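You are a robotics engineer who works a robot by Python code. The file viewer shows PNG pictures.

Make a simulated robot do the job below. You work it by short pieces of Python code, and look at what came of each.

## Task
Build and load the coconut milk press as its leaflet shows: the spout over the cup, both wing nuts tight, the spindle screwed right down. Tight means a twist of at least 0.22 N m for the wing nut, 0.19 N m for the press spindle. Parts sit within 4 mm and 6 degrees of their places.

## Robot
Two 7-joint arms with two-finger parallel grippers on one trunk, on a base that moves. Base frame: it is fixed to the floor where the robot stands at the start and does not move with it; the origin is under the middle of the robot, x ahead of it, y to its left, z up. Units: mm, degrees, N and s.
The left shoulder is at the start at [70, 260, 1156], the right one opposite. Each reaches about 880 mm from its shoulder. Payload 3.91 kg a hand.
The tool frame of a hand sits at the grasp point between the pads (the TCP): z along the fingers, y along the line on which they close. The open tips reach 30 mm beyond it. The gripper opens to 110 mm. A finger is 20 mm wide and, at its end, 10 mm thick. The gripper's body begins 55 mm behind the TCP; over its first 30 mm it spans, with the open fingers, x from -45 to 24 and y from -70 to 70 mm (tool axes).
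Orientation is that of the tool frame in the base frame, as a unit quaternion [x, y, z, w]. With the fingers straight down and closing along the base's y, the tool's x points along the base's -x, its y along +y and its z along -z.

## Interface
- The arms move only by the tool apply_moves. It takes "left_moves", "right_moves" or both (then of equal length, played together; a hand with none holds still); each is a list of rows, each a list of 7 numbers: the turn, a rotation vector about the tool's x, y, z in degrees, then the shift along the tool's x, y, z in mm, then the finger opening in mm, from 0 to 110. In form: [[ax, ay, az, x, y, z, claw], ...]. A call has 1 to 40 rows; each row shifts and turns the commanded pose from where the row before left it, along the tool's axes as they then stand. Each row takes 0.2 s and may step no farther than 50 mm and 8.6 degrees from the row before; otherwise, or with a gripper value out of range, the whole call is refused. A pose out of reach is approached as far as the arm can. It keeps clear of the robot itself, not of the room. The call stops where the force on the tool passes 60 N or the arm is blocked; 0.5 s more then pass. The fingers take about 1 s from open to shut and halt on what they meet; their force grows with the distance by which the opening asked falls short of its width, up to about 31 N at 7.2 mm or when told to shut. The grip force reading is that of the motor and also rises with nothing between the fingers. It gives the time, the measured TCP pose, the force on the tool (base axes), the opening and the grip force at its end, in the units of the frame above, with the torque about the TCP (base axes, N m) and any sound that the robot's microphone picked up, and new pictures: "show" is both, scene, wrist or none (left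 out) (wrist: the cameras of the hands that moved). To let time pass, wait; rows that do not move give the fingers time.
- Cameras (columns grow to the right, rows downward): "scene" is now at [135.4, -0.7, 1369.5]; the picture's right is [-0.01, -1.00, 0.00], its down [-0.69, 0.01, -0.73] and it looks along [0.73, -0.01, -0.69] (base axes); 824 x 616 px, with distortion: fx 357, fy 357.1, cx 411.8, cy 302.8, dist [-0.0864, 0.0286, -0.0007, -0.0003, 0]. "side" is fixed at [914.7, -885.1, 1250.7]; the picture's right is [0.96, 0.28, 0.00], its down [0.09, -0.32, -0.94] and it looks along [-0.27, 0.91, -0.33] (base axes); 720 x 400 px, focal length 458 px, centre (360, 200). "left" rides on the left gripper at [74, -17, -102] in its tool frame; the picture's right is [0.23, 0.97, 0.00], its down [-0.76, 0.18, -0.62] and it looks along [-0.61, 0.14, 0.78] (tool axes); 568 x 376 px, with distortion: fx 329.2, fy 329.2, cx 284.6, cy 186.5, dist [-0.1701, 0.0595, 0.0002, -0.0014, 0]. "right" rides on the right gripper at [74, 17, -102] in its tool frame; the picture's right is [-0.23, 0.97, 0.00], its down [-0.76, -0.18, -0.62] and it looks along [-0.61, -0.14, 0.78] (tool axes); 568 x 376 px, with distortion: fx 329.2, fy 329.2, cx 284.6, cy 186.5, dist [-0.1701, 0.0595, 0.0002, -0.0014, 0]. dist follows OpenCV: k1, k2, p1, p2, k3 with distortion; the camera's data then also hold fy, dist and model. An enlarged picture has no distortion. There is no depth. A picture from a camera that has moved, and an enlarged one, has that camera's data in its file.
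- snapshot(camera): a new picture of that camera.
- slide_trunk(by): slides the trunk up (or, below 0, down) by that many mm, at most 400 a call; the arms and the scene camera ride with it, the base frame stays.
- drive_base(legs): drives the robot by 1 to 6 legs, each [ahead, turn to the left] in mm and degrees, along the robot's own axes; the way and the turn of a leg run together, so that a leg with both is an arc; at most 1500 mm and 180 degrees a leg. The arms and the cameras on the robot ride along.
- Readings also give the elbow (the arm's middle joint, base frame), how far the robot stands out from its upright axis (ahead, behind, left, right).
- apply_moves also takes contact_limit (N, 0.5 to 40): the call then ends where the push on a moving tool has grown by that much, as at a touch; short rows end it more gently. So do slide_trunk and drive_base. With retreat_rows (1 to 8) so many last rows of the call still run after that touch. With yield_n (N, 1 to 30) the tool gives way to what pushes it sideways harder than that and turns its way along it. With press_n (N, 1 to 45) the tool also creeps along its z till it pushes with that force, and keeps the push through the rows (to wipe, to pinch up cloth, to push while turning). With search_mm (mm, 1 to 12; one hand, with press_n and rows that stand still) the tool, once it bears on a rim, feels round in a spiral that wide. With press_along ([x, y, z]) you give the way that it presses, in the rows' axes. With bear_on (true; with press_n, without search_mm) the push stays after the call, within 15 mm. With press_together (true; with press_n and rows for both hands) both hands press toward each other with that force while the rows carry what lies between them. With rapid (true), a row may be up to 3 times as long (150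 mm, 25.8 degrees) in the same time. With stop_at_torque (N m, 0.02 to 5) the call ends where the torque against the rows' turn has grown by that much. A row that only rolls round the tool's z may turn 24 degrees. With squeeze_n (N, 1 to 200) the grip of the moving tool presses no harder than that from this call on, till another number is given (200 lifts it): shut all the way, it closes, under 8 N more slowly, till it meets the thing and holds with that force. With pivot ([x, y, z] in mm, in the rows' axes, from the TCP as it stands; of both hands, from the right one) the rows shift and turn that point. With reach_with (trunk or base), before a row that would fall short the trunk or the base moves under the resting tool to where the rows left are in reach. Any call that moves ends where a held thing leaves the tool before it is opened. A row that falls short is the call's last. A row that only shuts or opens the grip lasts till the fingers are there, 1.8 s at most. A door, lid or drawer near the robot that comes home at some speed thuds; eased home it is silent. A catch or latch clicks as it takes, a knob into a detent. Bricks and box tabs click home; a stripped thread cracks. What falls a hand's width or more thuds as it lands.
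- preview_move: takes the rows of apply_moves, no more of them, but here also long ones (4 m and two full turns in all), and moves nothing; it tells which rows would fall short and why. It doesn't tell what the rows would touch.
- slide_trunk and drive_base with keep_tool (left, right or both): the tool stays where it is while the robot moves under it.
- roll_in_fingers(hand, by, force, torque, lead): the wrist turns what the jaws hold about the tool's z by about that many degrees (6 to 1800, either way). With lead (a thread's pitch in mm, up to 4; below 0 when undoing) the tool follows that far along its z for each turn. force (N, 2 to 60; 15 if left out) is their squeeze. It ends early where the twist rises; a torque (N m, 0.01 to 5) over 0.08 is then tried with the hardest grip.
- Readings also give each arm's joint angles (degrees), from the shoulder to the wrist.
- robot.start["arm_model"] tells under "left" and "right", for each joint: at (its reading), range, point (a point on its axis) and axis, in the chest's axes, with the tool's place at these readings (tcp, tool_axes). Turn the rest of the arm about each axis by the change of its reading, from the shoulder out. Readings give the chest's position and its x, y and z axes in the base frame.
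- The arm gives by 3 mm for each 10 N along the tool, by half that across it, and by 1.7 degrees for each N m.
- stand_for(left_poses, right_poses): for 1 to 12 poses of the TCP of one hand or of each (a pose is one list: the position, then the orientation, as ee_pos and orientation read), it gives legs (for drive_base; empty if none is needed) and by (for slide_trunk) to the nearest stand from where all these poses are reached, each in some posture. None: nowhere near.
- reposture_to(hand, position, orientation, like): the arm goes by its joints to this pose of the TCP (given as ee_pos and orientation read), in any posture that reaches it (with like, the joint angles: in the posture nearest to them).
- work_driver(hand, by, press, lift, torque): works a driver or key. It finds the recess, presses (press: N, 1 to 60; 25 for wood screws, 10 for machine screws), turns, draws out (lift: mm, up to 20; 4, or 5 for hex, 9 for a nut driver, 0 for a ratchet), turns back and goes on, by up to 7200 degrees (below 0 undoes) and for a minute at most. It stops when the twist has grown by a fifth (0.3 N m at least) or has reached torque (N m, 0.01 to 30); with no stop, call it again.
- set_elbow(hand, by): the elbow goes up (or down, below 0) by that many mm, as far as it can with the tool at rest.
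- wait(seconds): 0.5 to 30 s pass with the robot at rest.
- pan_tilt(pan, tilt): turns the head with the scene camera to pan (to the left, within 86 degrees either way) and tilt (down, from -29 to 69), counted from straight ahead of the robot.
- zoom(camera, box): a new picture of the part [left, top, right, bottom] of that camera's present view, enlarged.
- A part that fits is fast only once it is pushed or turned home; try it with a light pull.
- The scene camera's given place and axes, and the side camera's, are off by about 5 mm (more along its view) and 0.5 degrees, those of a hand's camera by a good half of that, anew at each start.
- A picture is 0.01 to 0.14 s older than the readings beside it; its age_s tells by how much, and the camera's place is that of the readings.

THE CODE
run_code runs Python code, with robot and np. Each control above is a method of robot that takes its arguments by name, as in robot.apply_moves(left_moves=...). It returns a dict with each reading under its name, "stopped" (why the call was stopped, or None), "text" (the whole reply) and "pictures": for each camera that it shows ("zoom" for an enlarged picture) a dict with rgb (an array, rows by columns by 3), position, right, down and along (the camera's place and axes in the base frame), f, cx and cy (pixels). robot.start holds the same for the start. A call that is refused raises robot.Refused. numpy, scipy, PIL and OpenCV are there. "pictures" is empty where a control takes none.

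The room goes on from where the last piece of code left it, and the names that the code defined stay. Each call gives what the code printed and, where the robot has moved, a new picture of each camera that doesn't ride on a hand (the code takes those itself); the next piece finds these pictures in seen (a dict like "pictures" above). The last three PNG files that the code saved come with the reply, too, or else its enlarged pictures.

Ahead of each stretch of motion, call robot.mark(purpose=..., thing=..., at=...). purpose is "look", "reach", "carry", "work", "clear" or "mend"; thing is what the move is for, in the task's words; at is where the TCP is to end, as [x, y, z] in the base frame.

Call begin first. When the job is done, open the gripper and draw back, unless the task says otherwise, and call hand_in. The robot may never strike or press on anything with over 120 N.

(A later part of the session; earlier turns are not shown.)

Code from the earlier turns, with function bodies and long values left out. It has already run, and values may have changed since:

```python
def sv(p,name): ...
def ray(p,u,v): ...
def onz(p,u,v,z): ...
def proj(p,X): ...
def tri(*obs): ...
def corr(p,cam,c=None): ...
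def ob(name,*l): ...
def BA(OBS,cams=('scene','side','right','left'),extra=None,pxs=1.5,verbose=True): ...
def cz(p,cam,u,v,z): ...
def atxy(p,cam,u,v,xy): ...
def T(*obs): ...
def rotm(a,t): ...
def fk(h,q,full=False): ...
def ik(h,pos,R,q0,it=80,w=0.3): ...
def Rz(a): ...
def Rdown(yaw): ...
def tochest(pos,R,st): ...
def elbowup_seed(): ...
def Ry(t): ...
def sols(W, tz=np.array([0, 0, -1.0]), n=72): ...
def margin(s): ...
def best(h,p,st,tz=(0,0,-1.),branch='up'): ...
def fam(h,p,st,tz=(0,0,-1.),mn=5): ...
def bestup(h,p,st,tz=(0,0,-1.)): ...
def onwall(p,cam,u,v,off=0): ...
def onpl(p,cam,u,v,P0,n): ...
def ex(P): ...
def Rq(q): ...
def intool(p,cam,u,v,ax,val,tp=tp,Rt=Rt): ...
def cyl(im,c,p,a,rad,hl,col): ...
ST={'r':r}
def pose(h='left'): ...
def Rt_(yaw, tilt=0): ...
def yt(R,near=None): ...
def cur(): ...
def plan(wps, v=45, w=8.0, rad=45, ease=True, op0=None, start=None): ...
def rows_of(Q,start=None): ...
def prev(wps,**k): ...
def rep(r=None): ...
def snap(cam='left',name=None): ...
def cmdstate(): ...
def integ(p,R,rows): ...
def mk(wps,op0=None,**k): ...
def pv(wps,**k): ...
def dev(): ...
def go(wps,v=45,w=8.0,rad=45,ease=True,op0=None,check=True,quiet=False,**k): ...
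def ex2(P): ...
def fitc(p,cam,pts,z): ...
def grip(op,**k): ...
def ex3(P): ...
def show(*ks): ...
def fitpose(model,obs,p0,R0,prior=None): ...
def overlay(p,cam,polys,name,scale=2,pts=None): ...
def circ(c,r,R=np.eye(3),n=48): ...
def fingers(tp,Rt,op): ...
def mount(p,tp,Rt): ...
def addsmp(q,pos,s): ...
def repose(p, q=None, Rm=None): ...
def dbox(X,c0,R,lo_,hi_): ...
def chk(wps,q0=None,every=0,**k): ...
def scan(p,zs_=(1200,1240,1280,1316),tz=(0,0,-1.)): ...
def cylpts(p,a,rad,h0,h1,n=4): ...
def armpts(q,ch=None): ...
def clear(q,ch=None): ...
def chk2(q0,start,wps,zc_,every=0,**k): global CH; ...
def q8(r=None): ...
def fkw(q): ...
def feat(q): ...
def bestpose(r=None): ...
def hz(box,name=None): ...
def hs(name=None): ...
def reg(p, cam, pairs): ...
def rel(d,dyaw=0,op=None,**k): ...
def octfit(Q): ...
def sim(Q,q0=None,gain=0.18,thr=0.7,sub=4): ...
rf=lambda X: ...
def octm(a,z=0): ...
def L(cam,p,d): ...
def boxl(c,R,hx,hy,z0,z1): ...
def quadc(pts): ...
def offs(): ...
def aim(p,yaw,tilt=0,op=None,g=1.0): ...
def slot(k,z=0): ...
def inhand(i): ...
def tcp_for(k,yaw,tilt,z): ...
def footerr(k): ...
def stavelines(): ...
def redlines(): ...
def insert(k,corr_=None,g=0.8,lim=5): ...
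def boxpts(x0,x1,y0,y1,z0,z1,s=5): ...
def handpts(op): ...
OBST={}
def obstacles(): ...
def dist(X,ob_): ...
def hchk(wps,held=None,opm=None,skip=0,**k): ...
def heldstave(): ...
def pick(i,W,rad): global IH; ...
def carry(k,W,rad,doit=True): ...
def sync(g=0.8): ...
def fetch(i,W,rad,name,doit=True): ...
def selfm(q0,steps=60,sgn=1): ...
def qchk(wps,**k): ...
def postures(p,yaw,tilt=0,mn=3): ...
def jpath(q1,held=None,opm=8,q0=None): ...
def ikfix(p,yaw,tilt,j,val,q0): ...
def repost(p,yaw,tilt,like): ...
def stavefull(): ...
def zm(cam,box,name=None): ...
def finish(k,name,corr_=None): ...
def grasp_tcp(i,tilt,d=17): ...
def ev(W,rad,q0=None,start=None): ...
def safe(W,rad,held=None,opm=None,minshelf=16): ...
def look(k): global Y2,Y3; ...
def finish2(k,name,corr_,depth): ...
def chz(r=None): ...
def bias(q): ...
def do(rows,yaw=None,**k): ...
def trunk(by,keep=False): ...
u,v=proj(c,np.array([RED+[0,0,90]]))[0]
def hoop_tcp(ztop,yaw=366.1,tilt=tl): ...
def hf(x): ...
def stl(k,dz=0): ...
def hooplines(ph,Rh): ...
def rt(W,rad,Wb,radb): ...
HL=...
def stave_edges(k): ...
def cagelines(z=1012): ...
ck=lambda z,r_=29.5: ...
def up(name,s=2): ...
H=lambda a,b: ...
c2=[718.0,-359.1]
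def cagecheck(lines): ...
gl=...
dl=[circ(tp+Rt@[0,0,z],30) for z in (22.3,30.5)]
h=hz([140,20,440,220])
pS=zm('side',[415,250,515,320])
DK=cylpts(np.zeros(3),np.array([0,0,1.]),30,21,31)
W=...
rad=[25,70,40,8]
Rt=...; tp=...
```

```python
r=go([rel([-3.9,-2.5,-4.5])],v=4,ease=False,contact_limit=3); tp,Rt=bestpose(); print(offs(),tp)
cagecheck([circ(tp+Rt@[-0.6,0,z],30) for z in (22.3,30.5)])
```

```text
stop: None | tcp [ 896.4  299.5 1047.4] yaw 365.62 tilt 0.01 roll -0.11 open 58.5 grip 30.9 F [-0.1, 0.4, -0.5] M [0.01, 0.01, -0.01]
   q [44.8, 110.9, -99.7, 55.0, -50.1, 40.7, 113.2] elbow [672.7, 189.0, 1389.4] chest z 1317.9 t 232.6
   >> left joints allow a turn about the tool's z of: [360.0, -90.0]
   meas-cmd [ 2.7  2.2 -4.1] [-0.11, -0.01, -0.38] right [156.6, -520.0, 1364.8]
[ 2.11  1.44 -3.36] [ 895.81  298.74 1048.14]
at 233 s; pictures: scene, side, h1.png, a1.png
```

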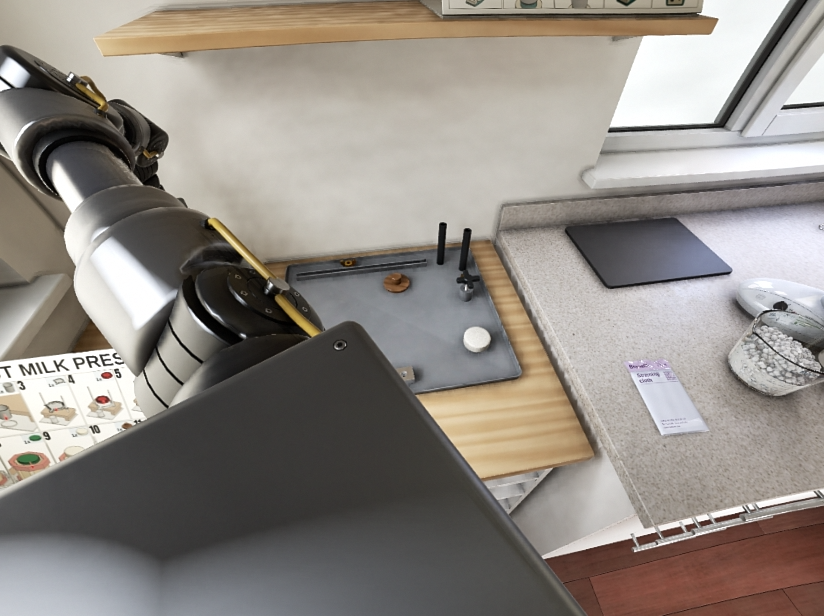

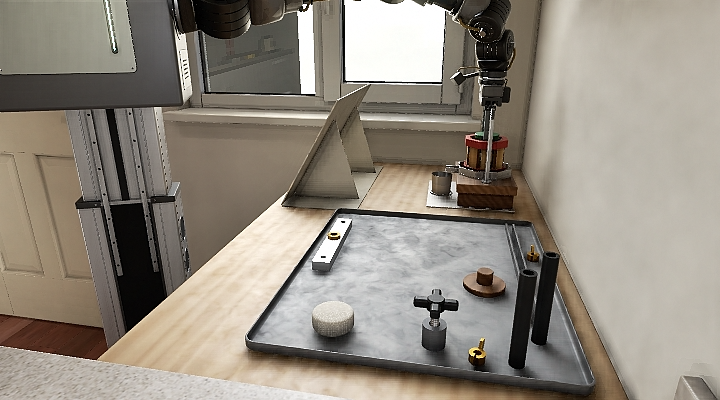

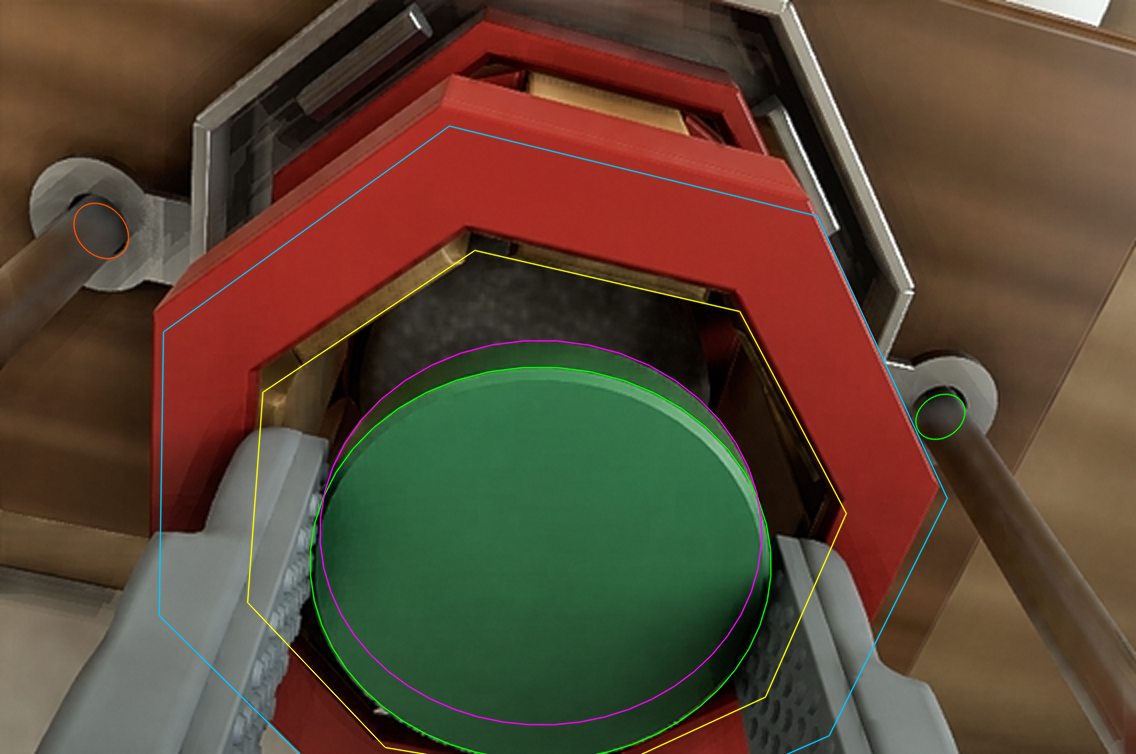

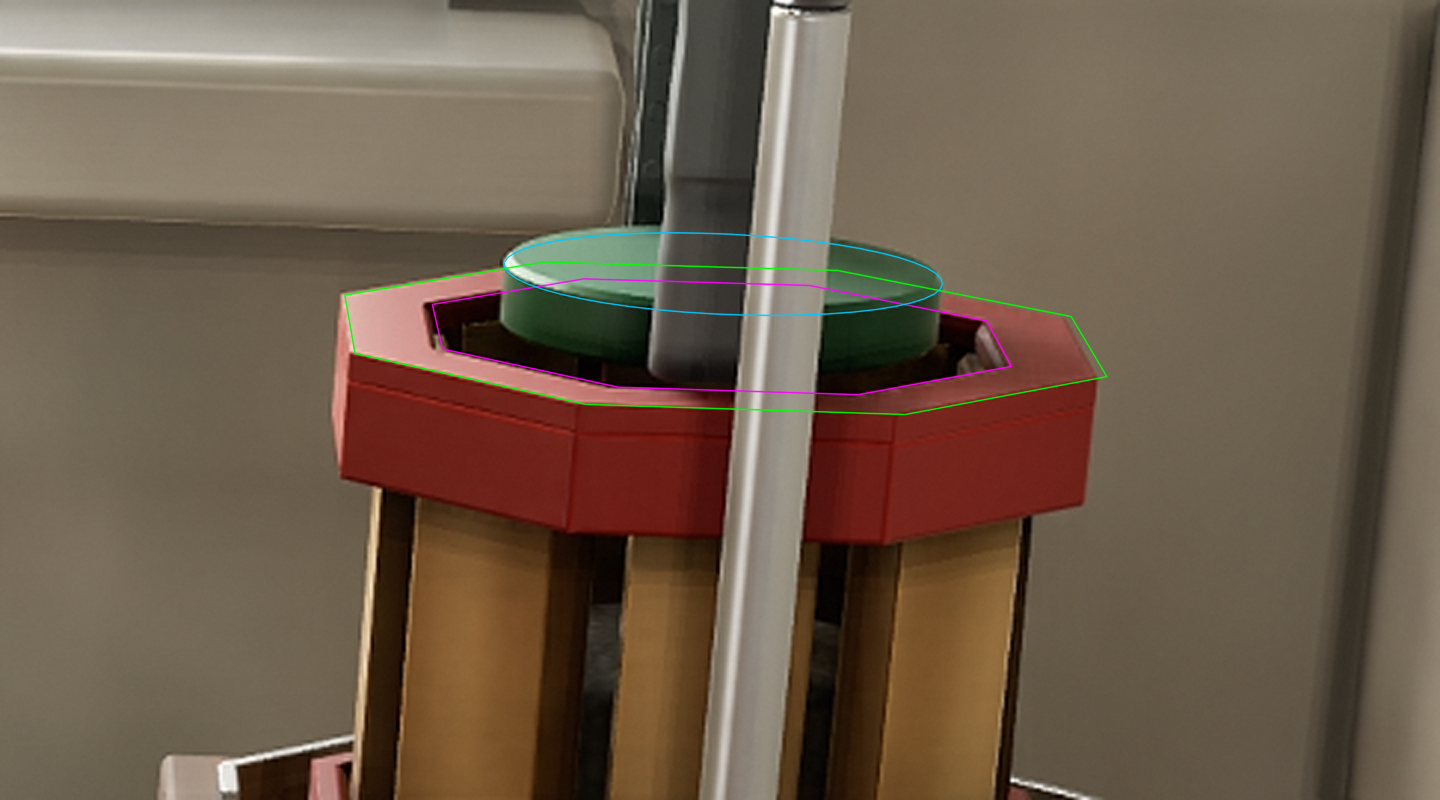

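```python
robot.mark(purpose='clear',thing='green disc',at=[897,299,1049])
do([[0,0,0,0,0,-0.6,76]]); rep()
h=hz([140,0,440,200],'h0.png'); overlay(h,'left',ck(979,30)+HL+cagelines(1012),'h1.png',scale=2)
pa=zm('side',[int(u-40),int(v-3),int(u+40),int(v+42)]); overlay(pa,'side',stave_edges(7)+HL,'a1.png',scale=2)
```

```text
stop: None | tcp [ 894.7  299.6 1048.5] yaw 365.62 tilt 0.14 roll -0.45 open 76.4 grip 0.1 F [0.1, -0.8, 0.8] M [0.01, 0.01, -0.03]
   q [45.0, 110.9, -100.1, 54.7, -49.9, 41.3, 113.0] elbow [672.7, 189.0, 1389.4] chest z 1317.9 t 233.1
   >> left joints allow a turn about the tool's z of: [360.0, -90.0]
at 234 s; pictures: scene, side, h0.png, h1.png, a1.png
```

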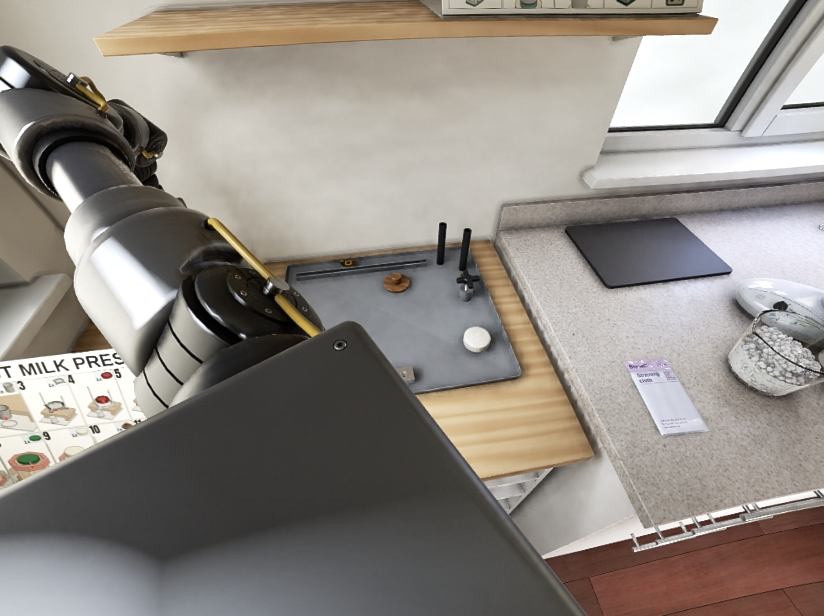

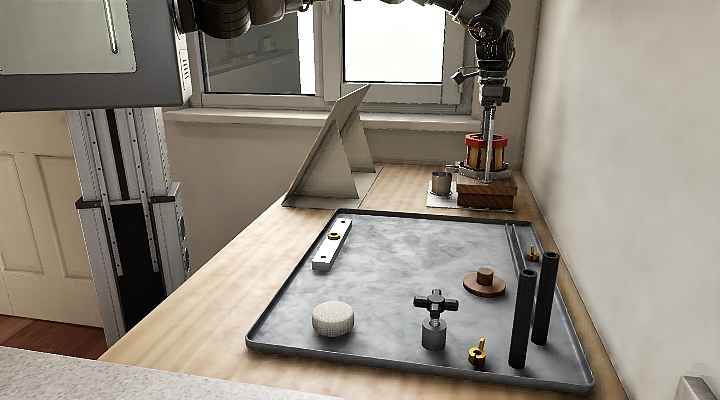

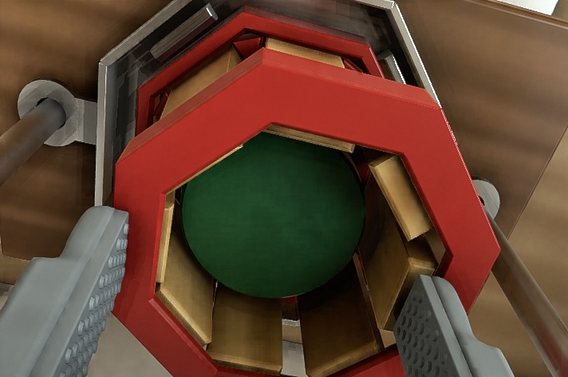

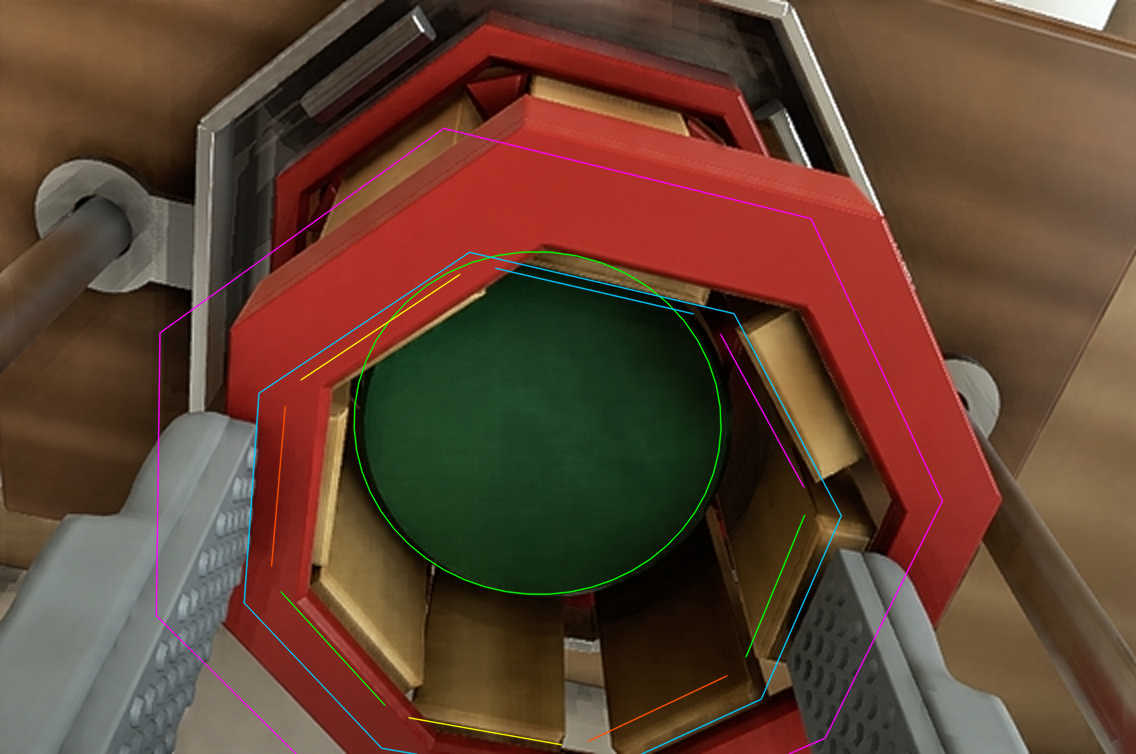

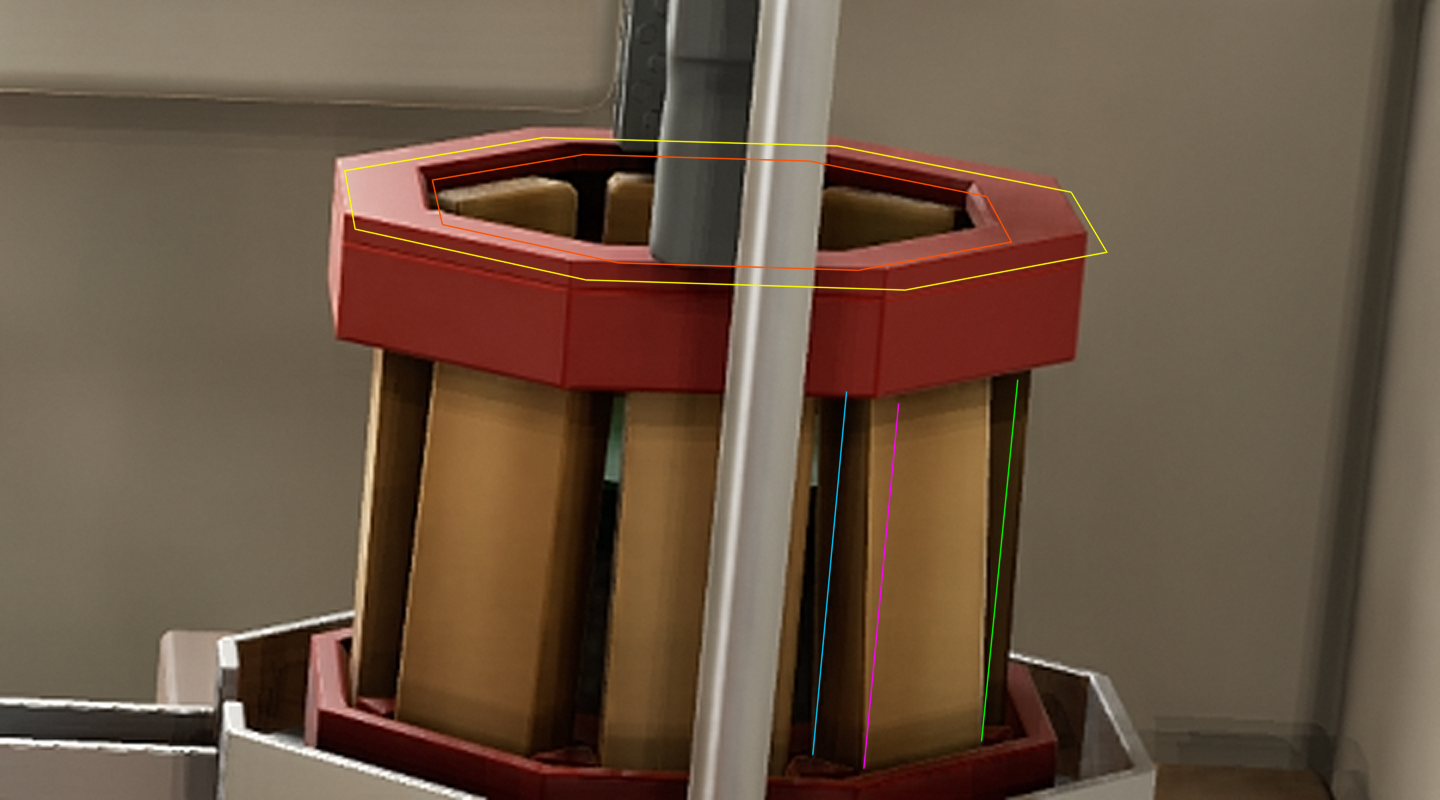

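```python
robot.mark(purpose='mend',thing='hoop and staves',at=[897,300,1034])
go([rel([0,0,7])],quiet=True); tp,Rt=bestpose(); print(tp,offs())
grip(32)
tp,Rt=bestpose(); print(tp,offs())
h=hz([140,0,440,200],'h0.png'); overlay(h,'left',ck(979,30)+HL+cagelines(1012),'h1.png',scale=2)
pa=zm('side',[int(u-40),int(v-10),int(u+40),int(v+35)]); overlay(pa,'side',stave_edges(7)+HL+fingers(tp,Rt,32),'a1.png',scale=2)
```

```text
[ 895.37  298.98 1055.35] [ 1.67  1.68 -3.75]
stop: None | tcp [ 896.1  299.5 1054.6] yaw 365.62 tilt 0.26 roll -0.56 open 32.0 grip 0.0 F [-0.1, 0.4, 0.3] M [-0.01, -0.01, -0.01]
   q [43.8, 111.3, -98.8, 54.5, -50.6, 42.0, 112.6] elbow [673.4, 189.3, 1391.1] chest z 1317.9 t 235.1
   >> left joints allow a turn about the tool's z of: [360.0, -90.0]
[ 895.47  300.01 1055.57] [ 1.77  2.71 -3.53]
at 235 s; pictures: scene, side, h0.png, h1.png, a1.png
```

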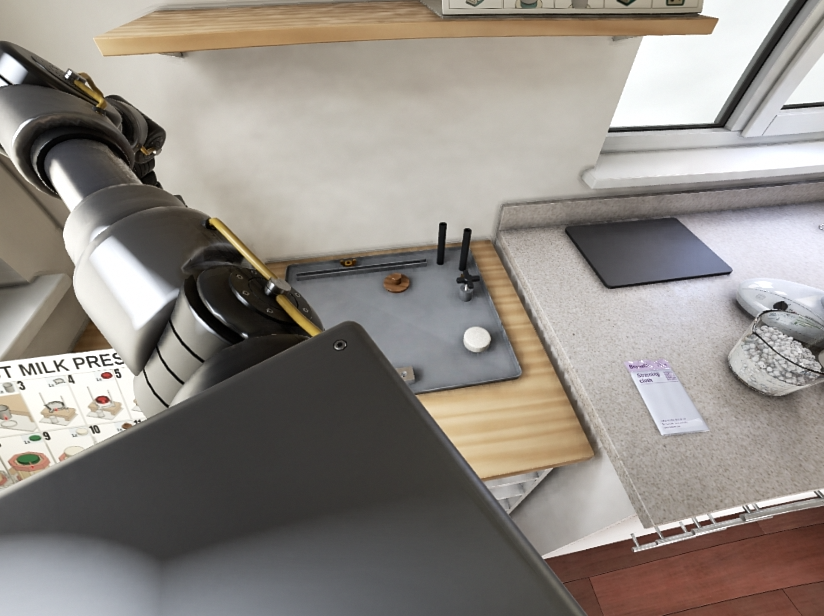

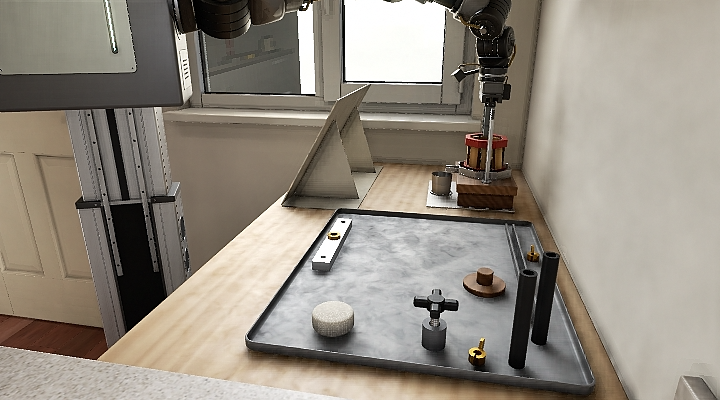

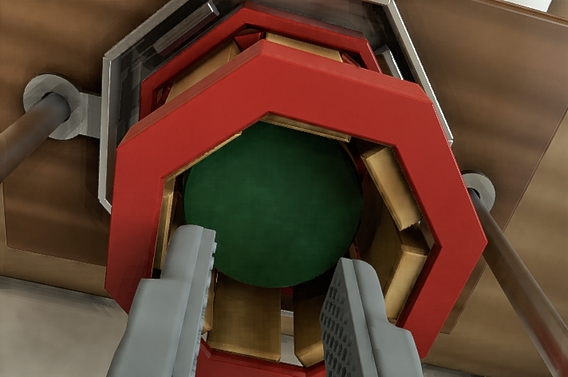

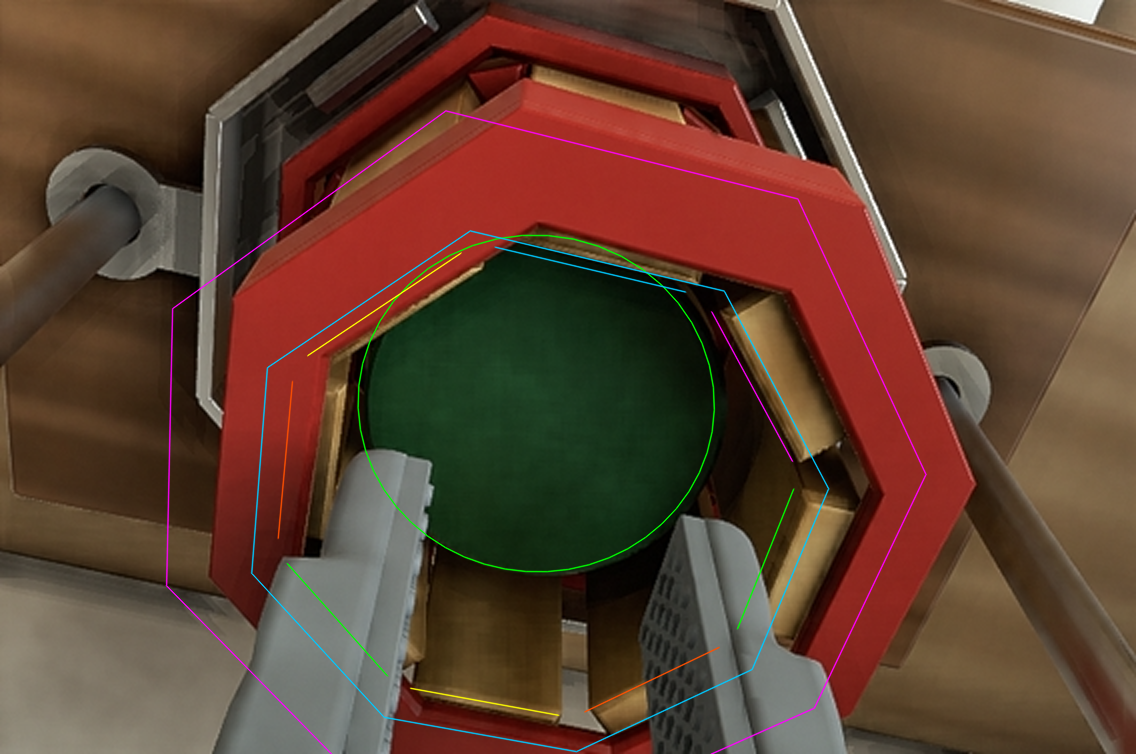

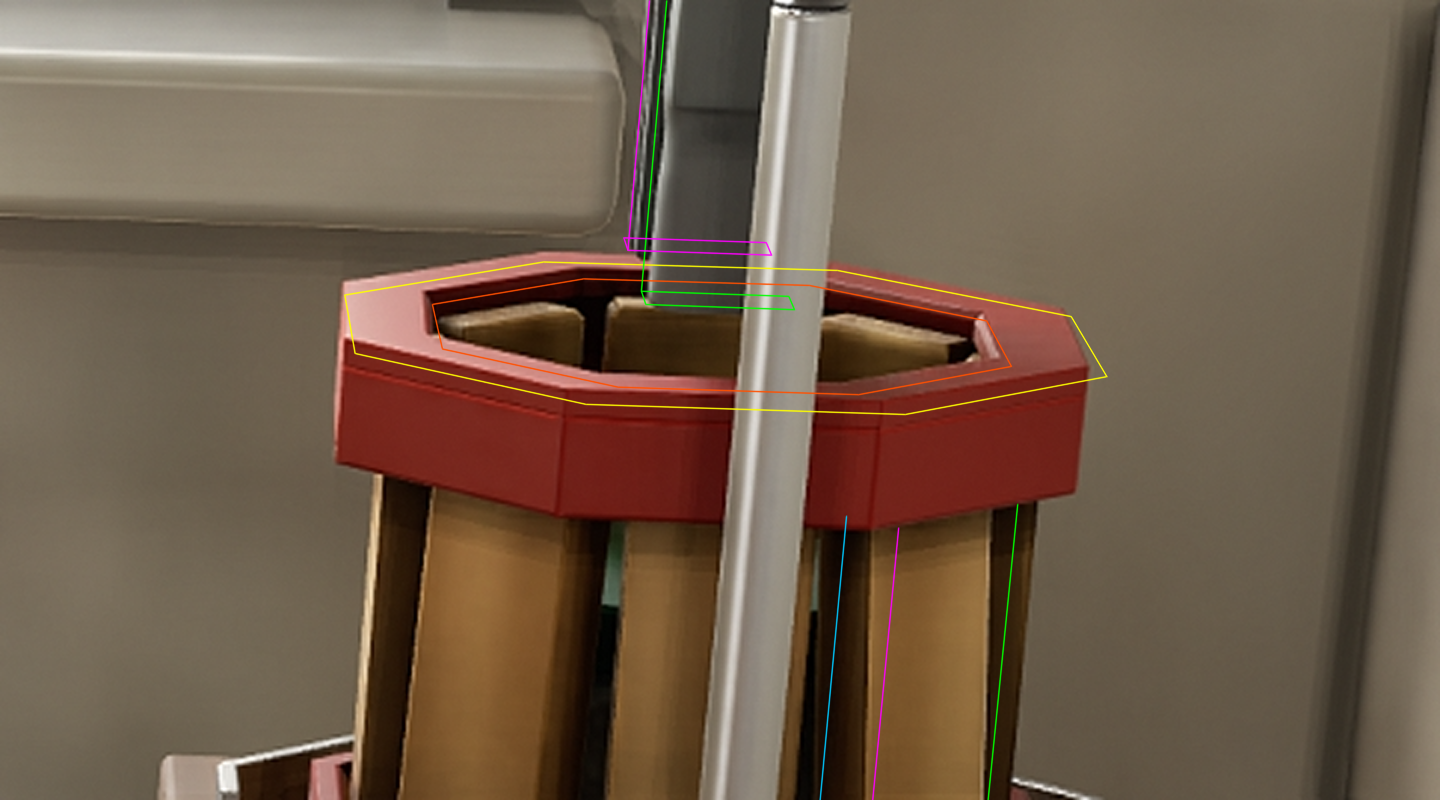

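```python
r=go([rel([0.6,0,-21])],v=5,ease=False,contact_limit=3); tp,Rt=bestpose(); print(tp,offs())
if not r['stopped']:
    r=do([[0,0,0,0,0,0,o] for o in (37,41,44.5,48,51.3)]); rep()
tp,Rt=bestpose(); print(tp,offs())
h=hz([130,0,450,212],'h0.png'); overlay(h,'left',ck(979,30)+HL+cagelines(1012),'h1.png',scale=2)
pa=zm('side',[int(u-40),int(v-3),int(u+40),int(v+42)]); overlay(pa,'side',stave_edges(7)+stave_edges(5)+HL,'a1.png',scale=2)
```

```text
stop: None | tcp [ 896.7  299.6 1032.7] yaw 365.73 tilt 0.26 roll -0.56 open 32.0 grip 0.0 F [-0.6, -0.3, -0.6] M [-0.05, 0.02, 0.0]
   q [47.6, 109.7, -103.3, 53.8, -48.7, 41.1, 113.5] elbow [678.3, 190.3, 1383.4] chest z 1317.9 t 236.5
   >> left joints allow a turn about the tool's z of: [360.0, -90.0]
   meas-cmd [ 2.4  2.3 -5.4] [-0.58, 0.2, -0.27] right [155.7, -519.8, 1363.9]
[ 895.42  300.06 1034.34] [ 1.12  2.76 -3.76]
stop: None | tcp [ 895.1  299.2 1034.1] yaw 365.73 tilt 0.13 roll -0.34 open 50.7 grip 0.3 F [0.0, 0.9, -0.1] M [0.0, -0.02, 0.02]
   q [47.5, 109.8, -103.1, 54.1, -48.8, 40.6, 113.6] elbow [676.5, 189.0, 1379.7] chest z 1317.8 t 237.8
   >> left joints allow a turn about the tool's z of: [360.0, -90.0]
[ 895.23  300.39 1034.45] [ 0.93  3.09 -3.65]
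at 238 s; pictures: scene, side, h0.png, h1.png, a1.png
```

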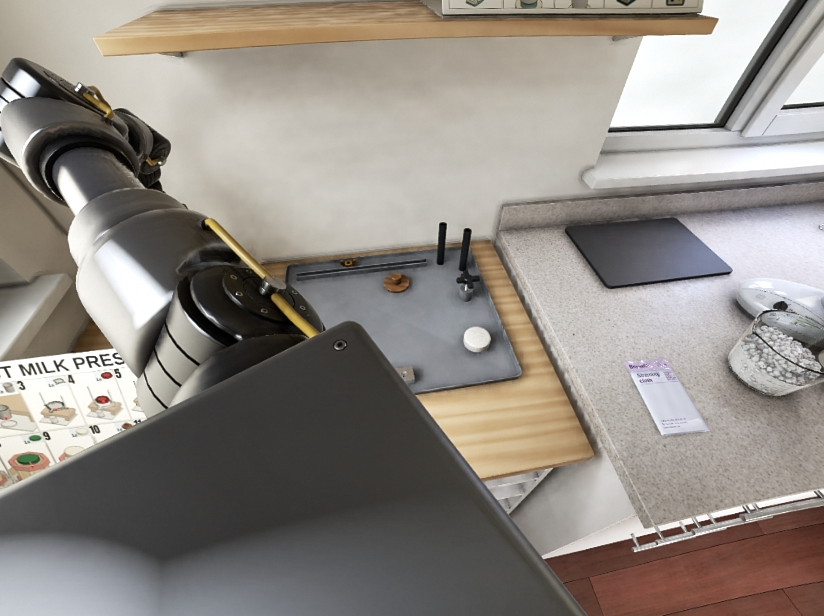

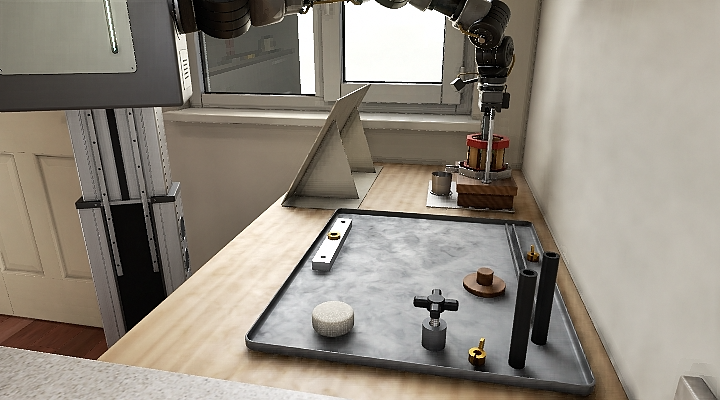

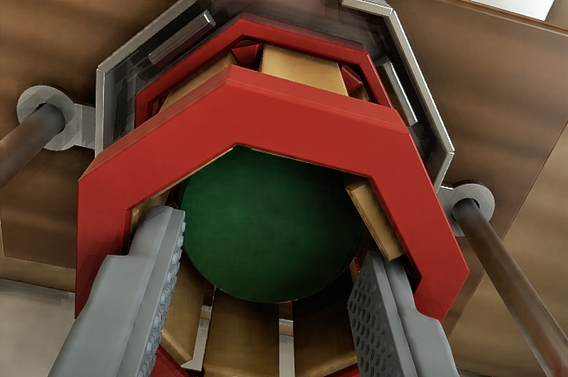

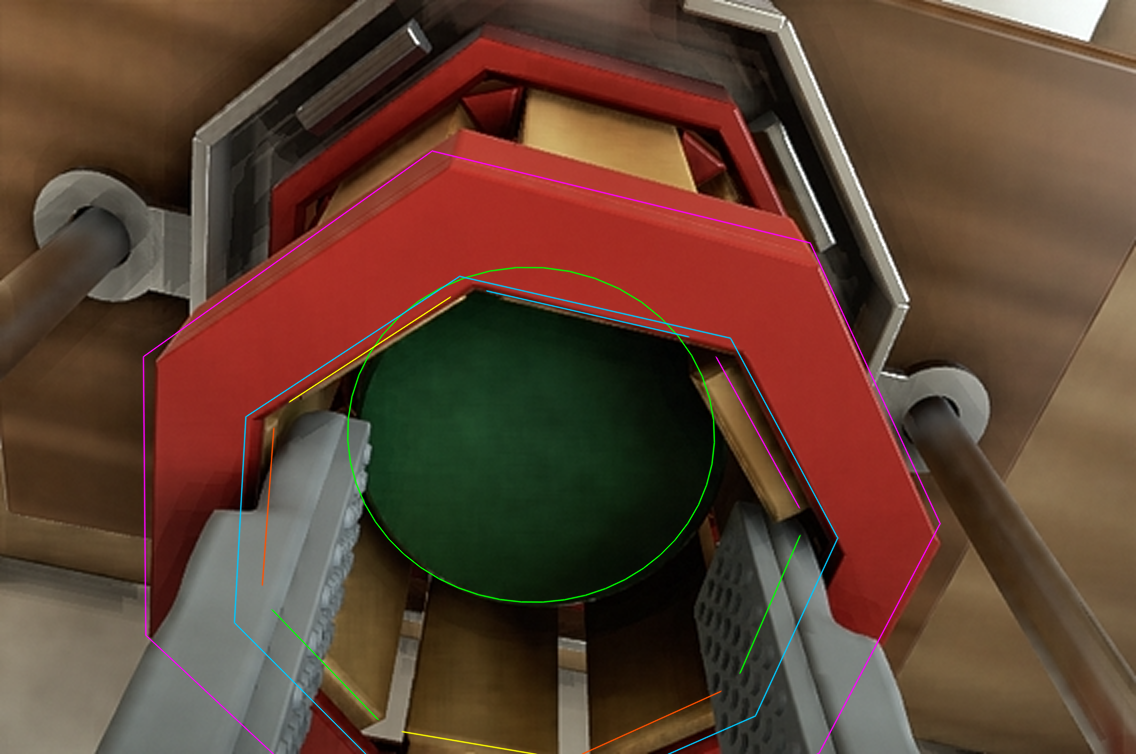

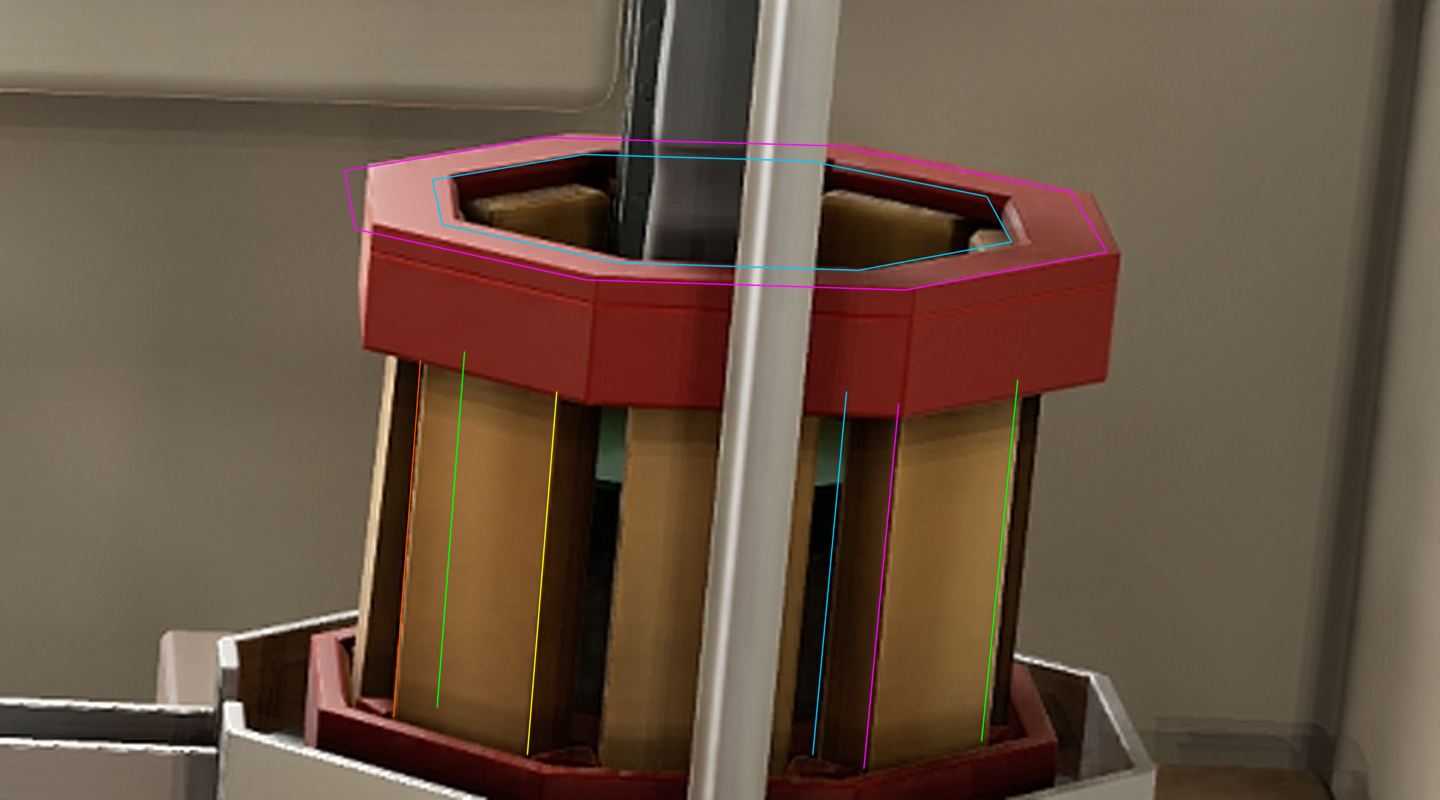

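```python
robot.mark(purpose='clear',thing='hoop and staves',at=[896,299,1066])
grip(41)
go([rel([0,0,30])],v=20); tp,Rt=bestpose(); print(tp,offs())
h=hz([130,0,450,212],'h0.png'); overlay(h,'left',ck(979,30)+HL+cagelines(1012),'h1.png',scale=2)
del OBST['cake2']
for yw in (276,320,350):
    W=[[785,275,1062,366,0,60],[775,125,965,366,0,76],[735,-300,950,yw,0,76],[*c2,935,yw,0,76],[*c2,912,yw,0,76]]
    rad=[40,70,25,10]
    print(yw,safe(W,rad))
    q=sim(plan(W,rad=rad,start=cmdstate()))[-1]
    print('  back',ev([[722,-350,945,yw,0,0],[785,130,970,366,0,0],[785,280,1076,366,0,0],[897,299,1074,366,0,0]],[20,70,40],q0=q,start=W[-1]))
```

```text
stop: None | tcp [ 895.5  299.5 1034.2] yaw 365.73 tilt 0.13 roll -0.34 open 40.9 grip 0.1 F [0.1, 0.0, -0.6] M [0.05, 0.02, -0.03]
   q [47.3, 109.8, -102.9, 54.0, -48.9, 40.8, 113.5] elbow [676.5, 189.0, 1379.7] chest z 1317.8 t 238.4
   >> left joints allow a turn about the tool's z of: [360.0, -90.0]
stop: None | tcp [ 895.7  301.  1064.6] yaw 365.73 tilt 0.13 roll -0.34 open 40.9 grip 0.1 F [0.1, -0.1, 1.2] M [0.02, -0.02, 0.01]
   q [42.3, 111.8, -96.9, 54.4, -51.9, 42.2, 111.9] elbow [671.1, 190.0, 1397.9] chest z 1317.8 t 239.3
   >> left joints allow a turn about the tool's z of: [360.0, -90.0]
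   meas-cmd [ 1.4  3.7 -3.5] [-0.35, 0.1, -0.27] right [155.3, -519.8, 1363.8]
[ 895.84  300.72 1064.56] [ 1.54  3.42 -3.54]
{'n': 21, 'err': np.float64(0.2), 'shelf': 48, 'leaf': 148, 'j1': (46, 77), 'j5': -78, 'q4': 65, 'end': [77, 51, -98, 96, -72, -10, 109]} 21 rows: every row is in reach
   hand: {'hoop': 18.0, 'st2': 24.7, 'st3': 22.4, 'st4': 23.3, 'st5': 22.7, 'st6': 24.0}
276 True
  back {'n': 20, 'err': np.float64(0.2), 'shelf': 35, 'leaf': 144, 'j1': (47, 83), 'j5': -74, 'q4': 51, 'end': [47, 111, -93, 51, -62, 38, 105]}
{'n': 19, 'err': np.float64(0.2), 'shelf': 49, 'leaf': 148, 'j1': (46, 76), 'j5': -79, 'q4': 65, 'end': [76, 51, -97, 96, -73, -10, 153]} 19 rows: every row is in reach
   hand: {'hoop': 17.9, 'st2': 24.7, 'st3': 22.4, 'st4': 23.2, 'st5': 22.7, 'st6': 23.9}
320 True
  back {'n': 19, 'err': np.float64(0.2), 'shelf': 35, 'leaf': 145, 'j1': (46, 82), 'j5': -74, 'q4': 51, 'end': [47, 111, -93, 51, -62, 38, 105]}
{'n': 19, 'err': np.float64(12.2), 'shelf': 42, 'leaf': 127, 'j1': (36, 119), 'j5': -84, 'q4': 65, 'end': [60, 51, -71, 90, -84, -16, 172]} 19 rows: row 13, 14, 15, 16, 17, 18 (row 13: joint 7 at its end; short by 45.0 mm and 2.0 degrees
   hand: {'hoop': 17.9, 'st2': 24.7, 'st3': 22.4, 'st4': 23.2, 'st5': 22.7, 'st6': 23.9}
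350 False
  back {'n': 19, 'err': np.float64(59.5), 'shelf': 109, 'leaf': 14, 'j1': (-66, 64), 'j5': -84, 'q4': 13, 'end': [-66, 74, 125, 13, -84, -58, 53]}
at 239 s; pictures: scene, side, h0.png, h1.png
```

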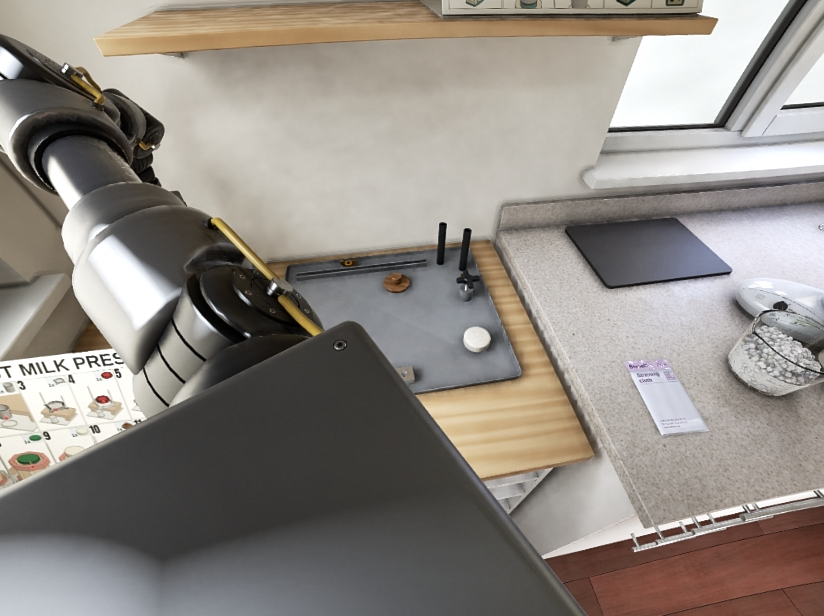

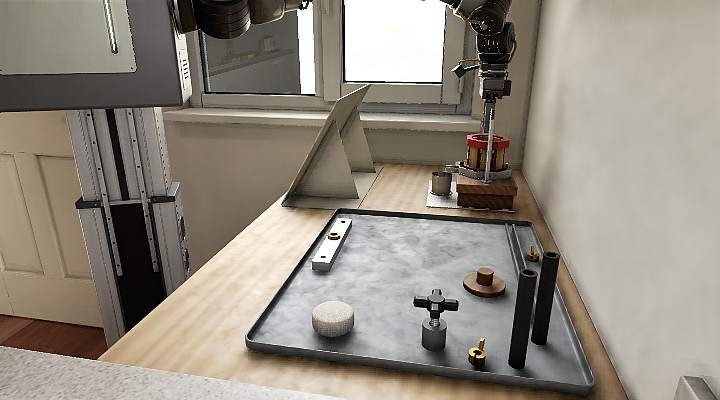

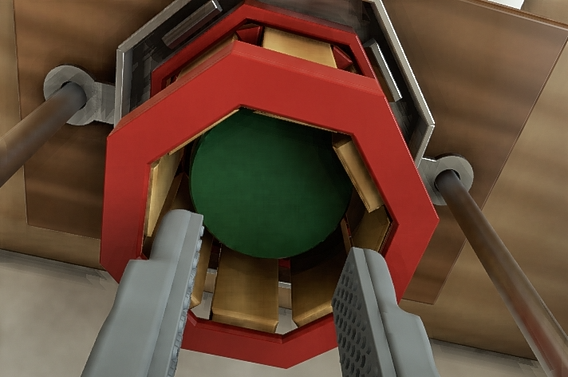

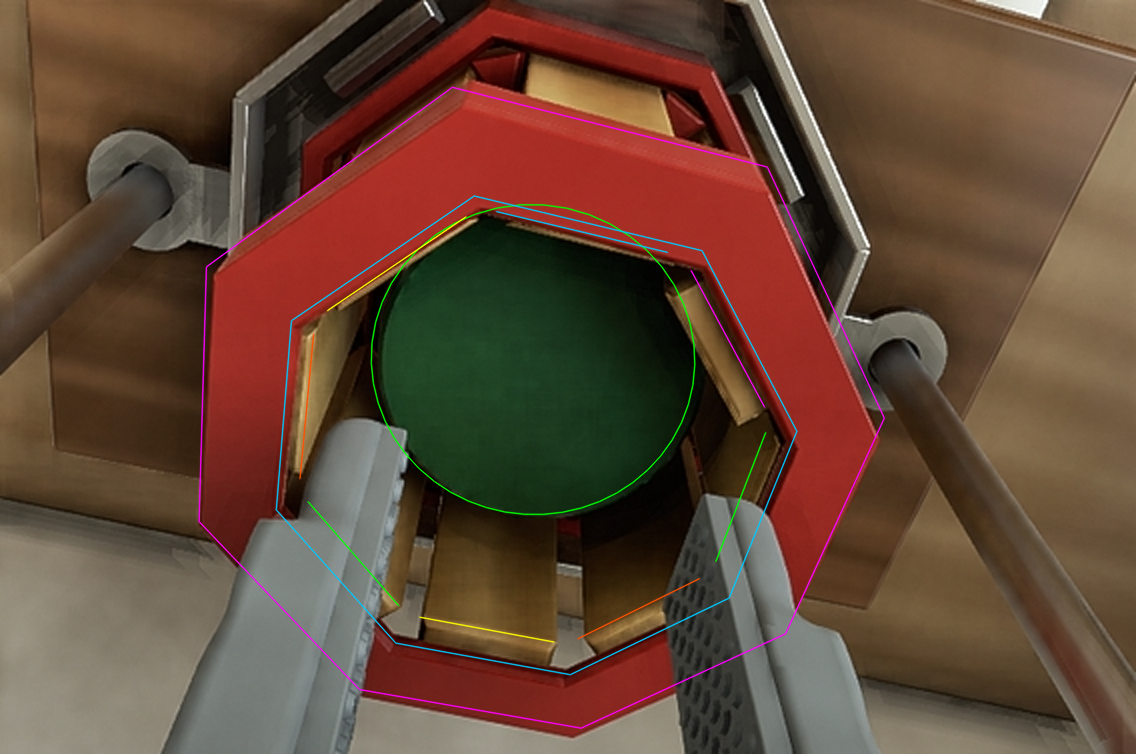

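```python
yw=290
W=[[785,275,1064,366,0,60],[775,125,965,366,0,76],[735,-300,950,yw,0,76],[*c2,935,yw,0,76],[*c2,913,yw,0,76]]
rad=[40,70,25,10]
robot.mark(purpose='reach',thing='pulp cake',at=[*c2,906])
if safe(W,rad):
    go(W,rad=rad); tp,Rt=bestpose(); print(offs(),tp,{k:int(x) for k,x in clear(ST['r']['left_joint angles']).items()})
    cl_=[circ(np.array([*c2,885.5]),29.5),circ(np.array([*c2,863]),29.5)]
    h=hz([140,20,440,220]); overlay(h,'left',cl_,'h1.png',scale=2)
    pS=zm('side',[280,280,385,350]); overlay(pS,'side',fingers(tp,Rt,76)+cl_[:1],'a1.png',scale=2)
```

```text
{'n': 19, 'err': np.float64(0.2), 'shelf': 48, 'leaf': 148, 'j1': (46, 76), 'j5': -79, 'q4': 65, 'end': [76, 51, -97, 96, -73, -10, 123]} 19 rows: every row is in reach
   hand: {'hoop': 19.0, 'st3': 23.3, 'st4': 24.1, 'st5': 23.5, 'st6': 24.3}
stop: None | tcp [ 715.7 -355.8  913.6] yaw 289.95 tilt -0.42 roll -0.40 open 75.1 grip 0.2 F [0.4, -0.3, -0.6] M [-0.03, -0.02, 0.02]
   q [78.9, 51.3, -102.1, 97.4, -69.8, -9.5, 124.8] elbow [767.1, -142.4, 1261.2] chest z 1318.8 t 243.6
   >> left joints allow a turn about the tool's z of: [300.0, -50.0]
   meas-cmd [-2.3  3.3  0.6] [-0.53, 0.23, -0.05] right [156.0, -519.3, 1364.1]
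[-2.94  3.38  0.14] [ 715.06 -355.72  913.14] {'shelf': 103, 'bracket': 306, 'leaflet': 200, 'wall': 252}
at 244 s; pictures: scene, side, h1.png, a1.png
```

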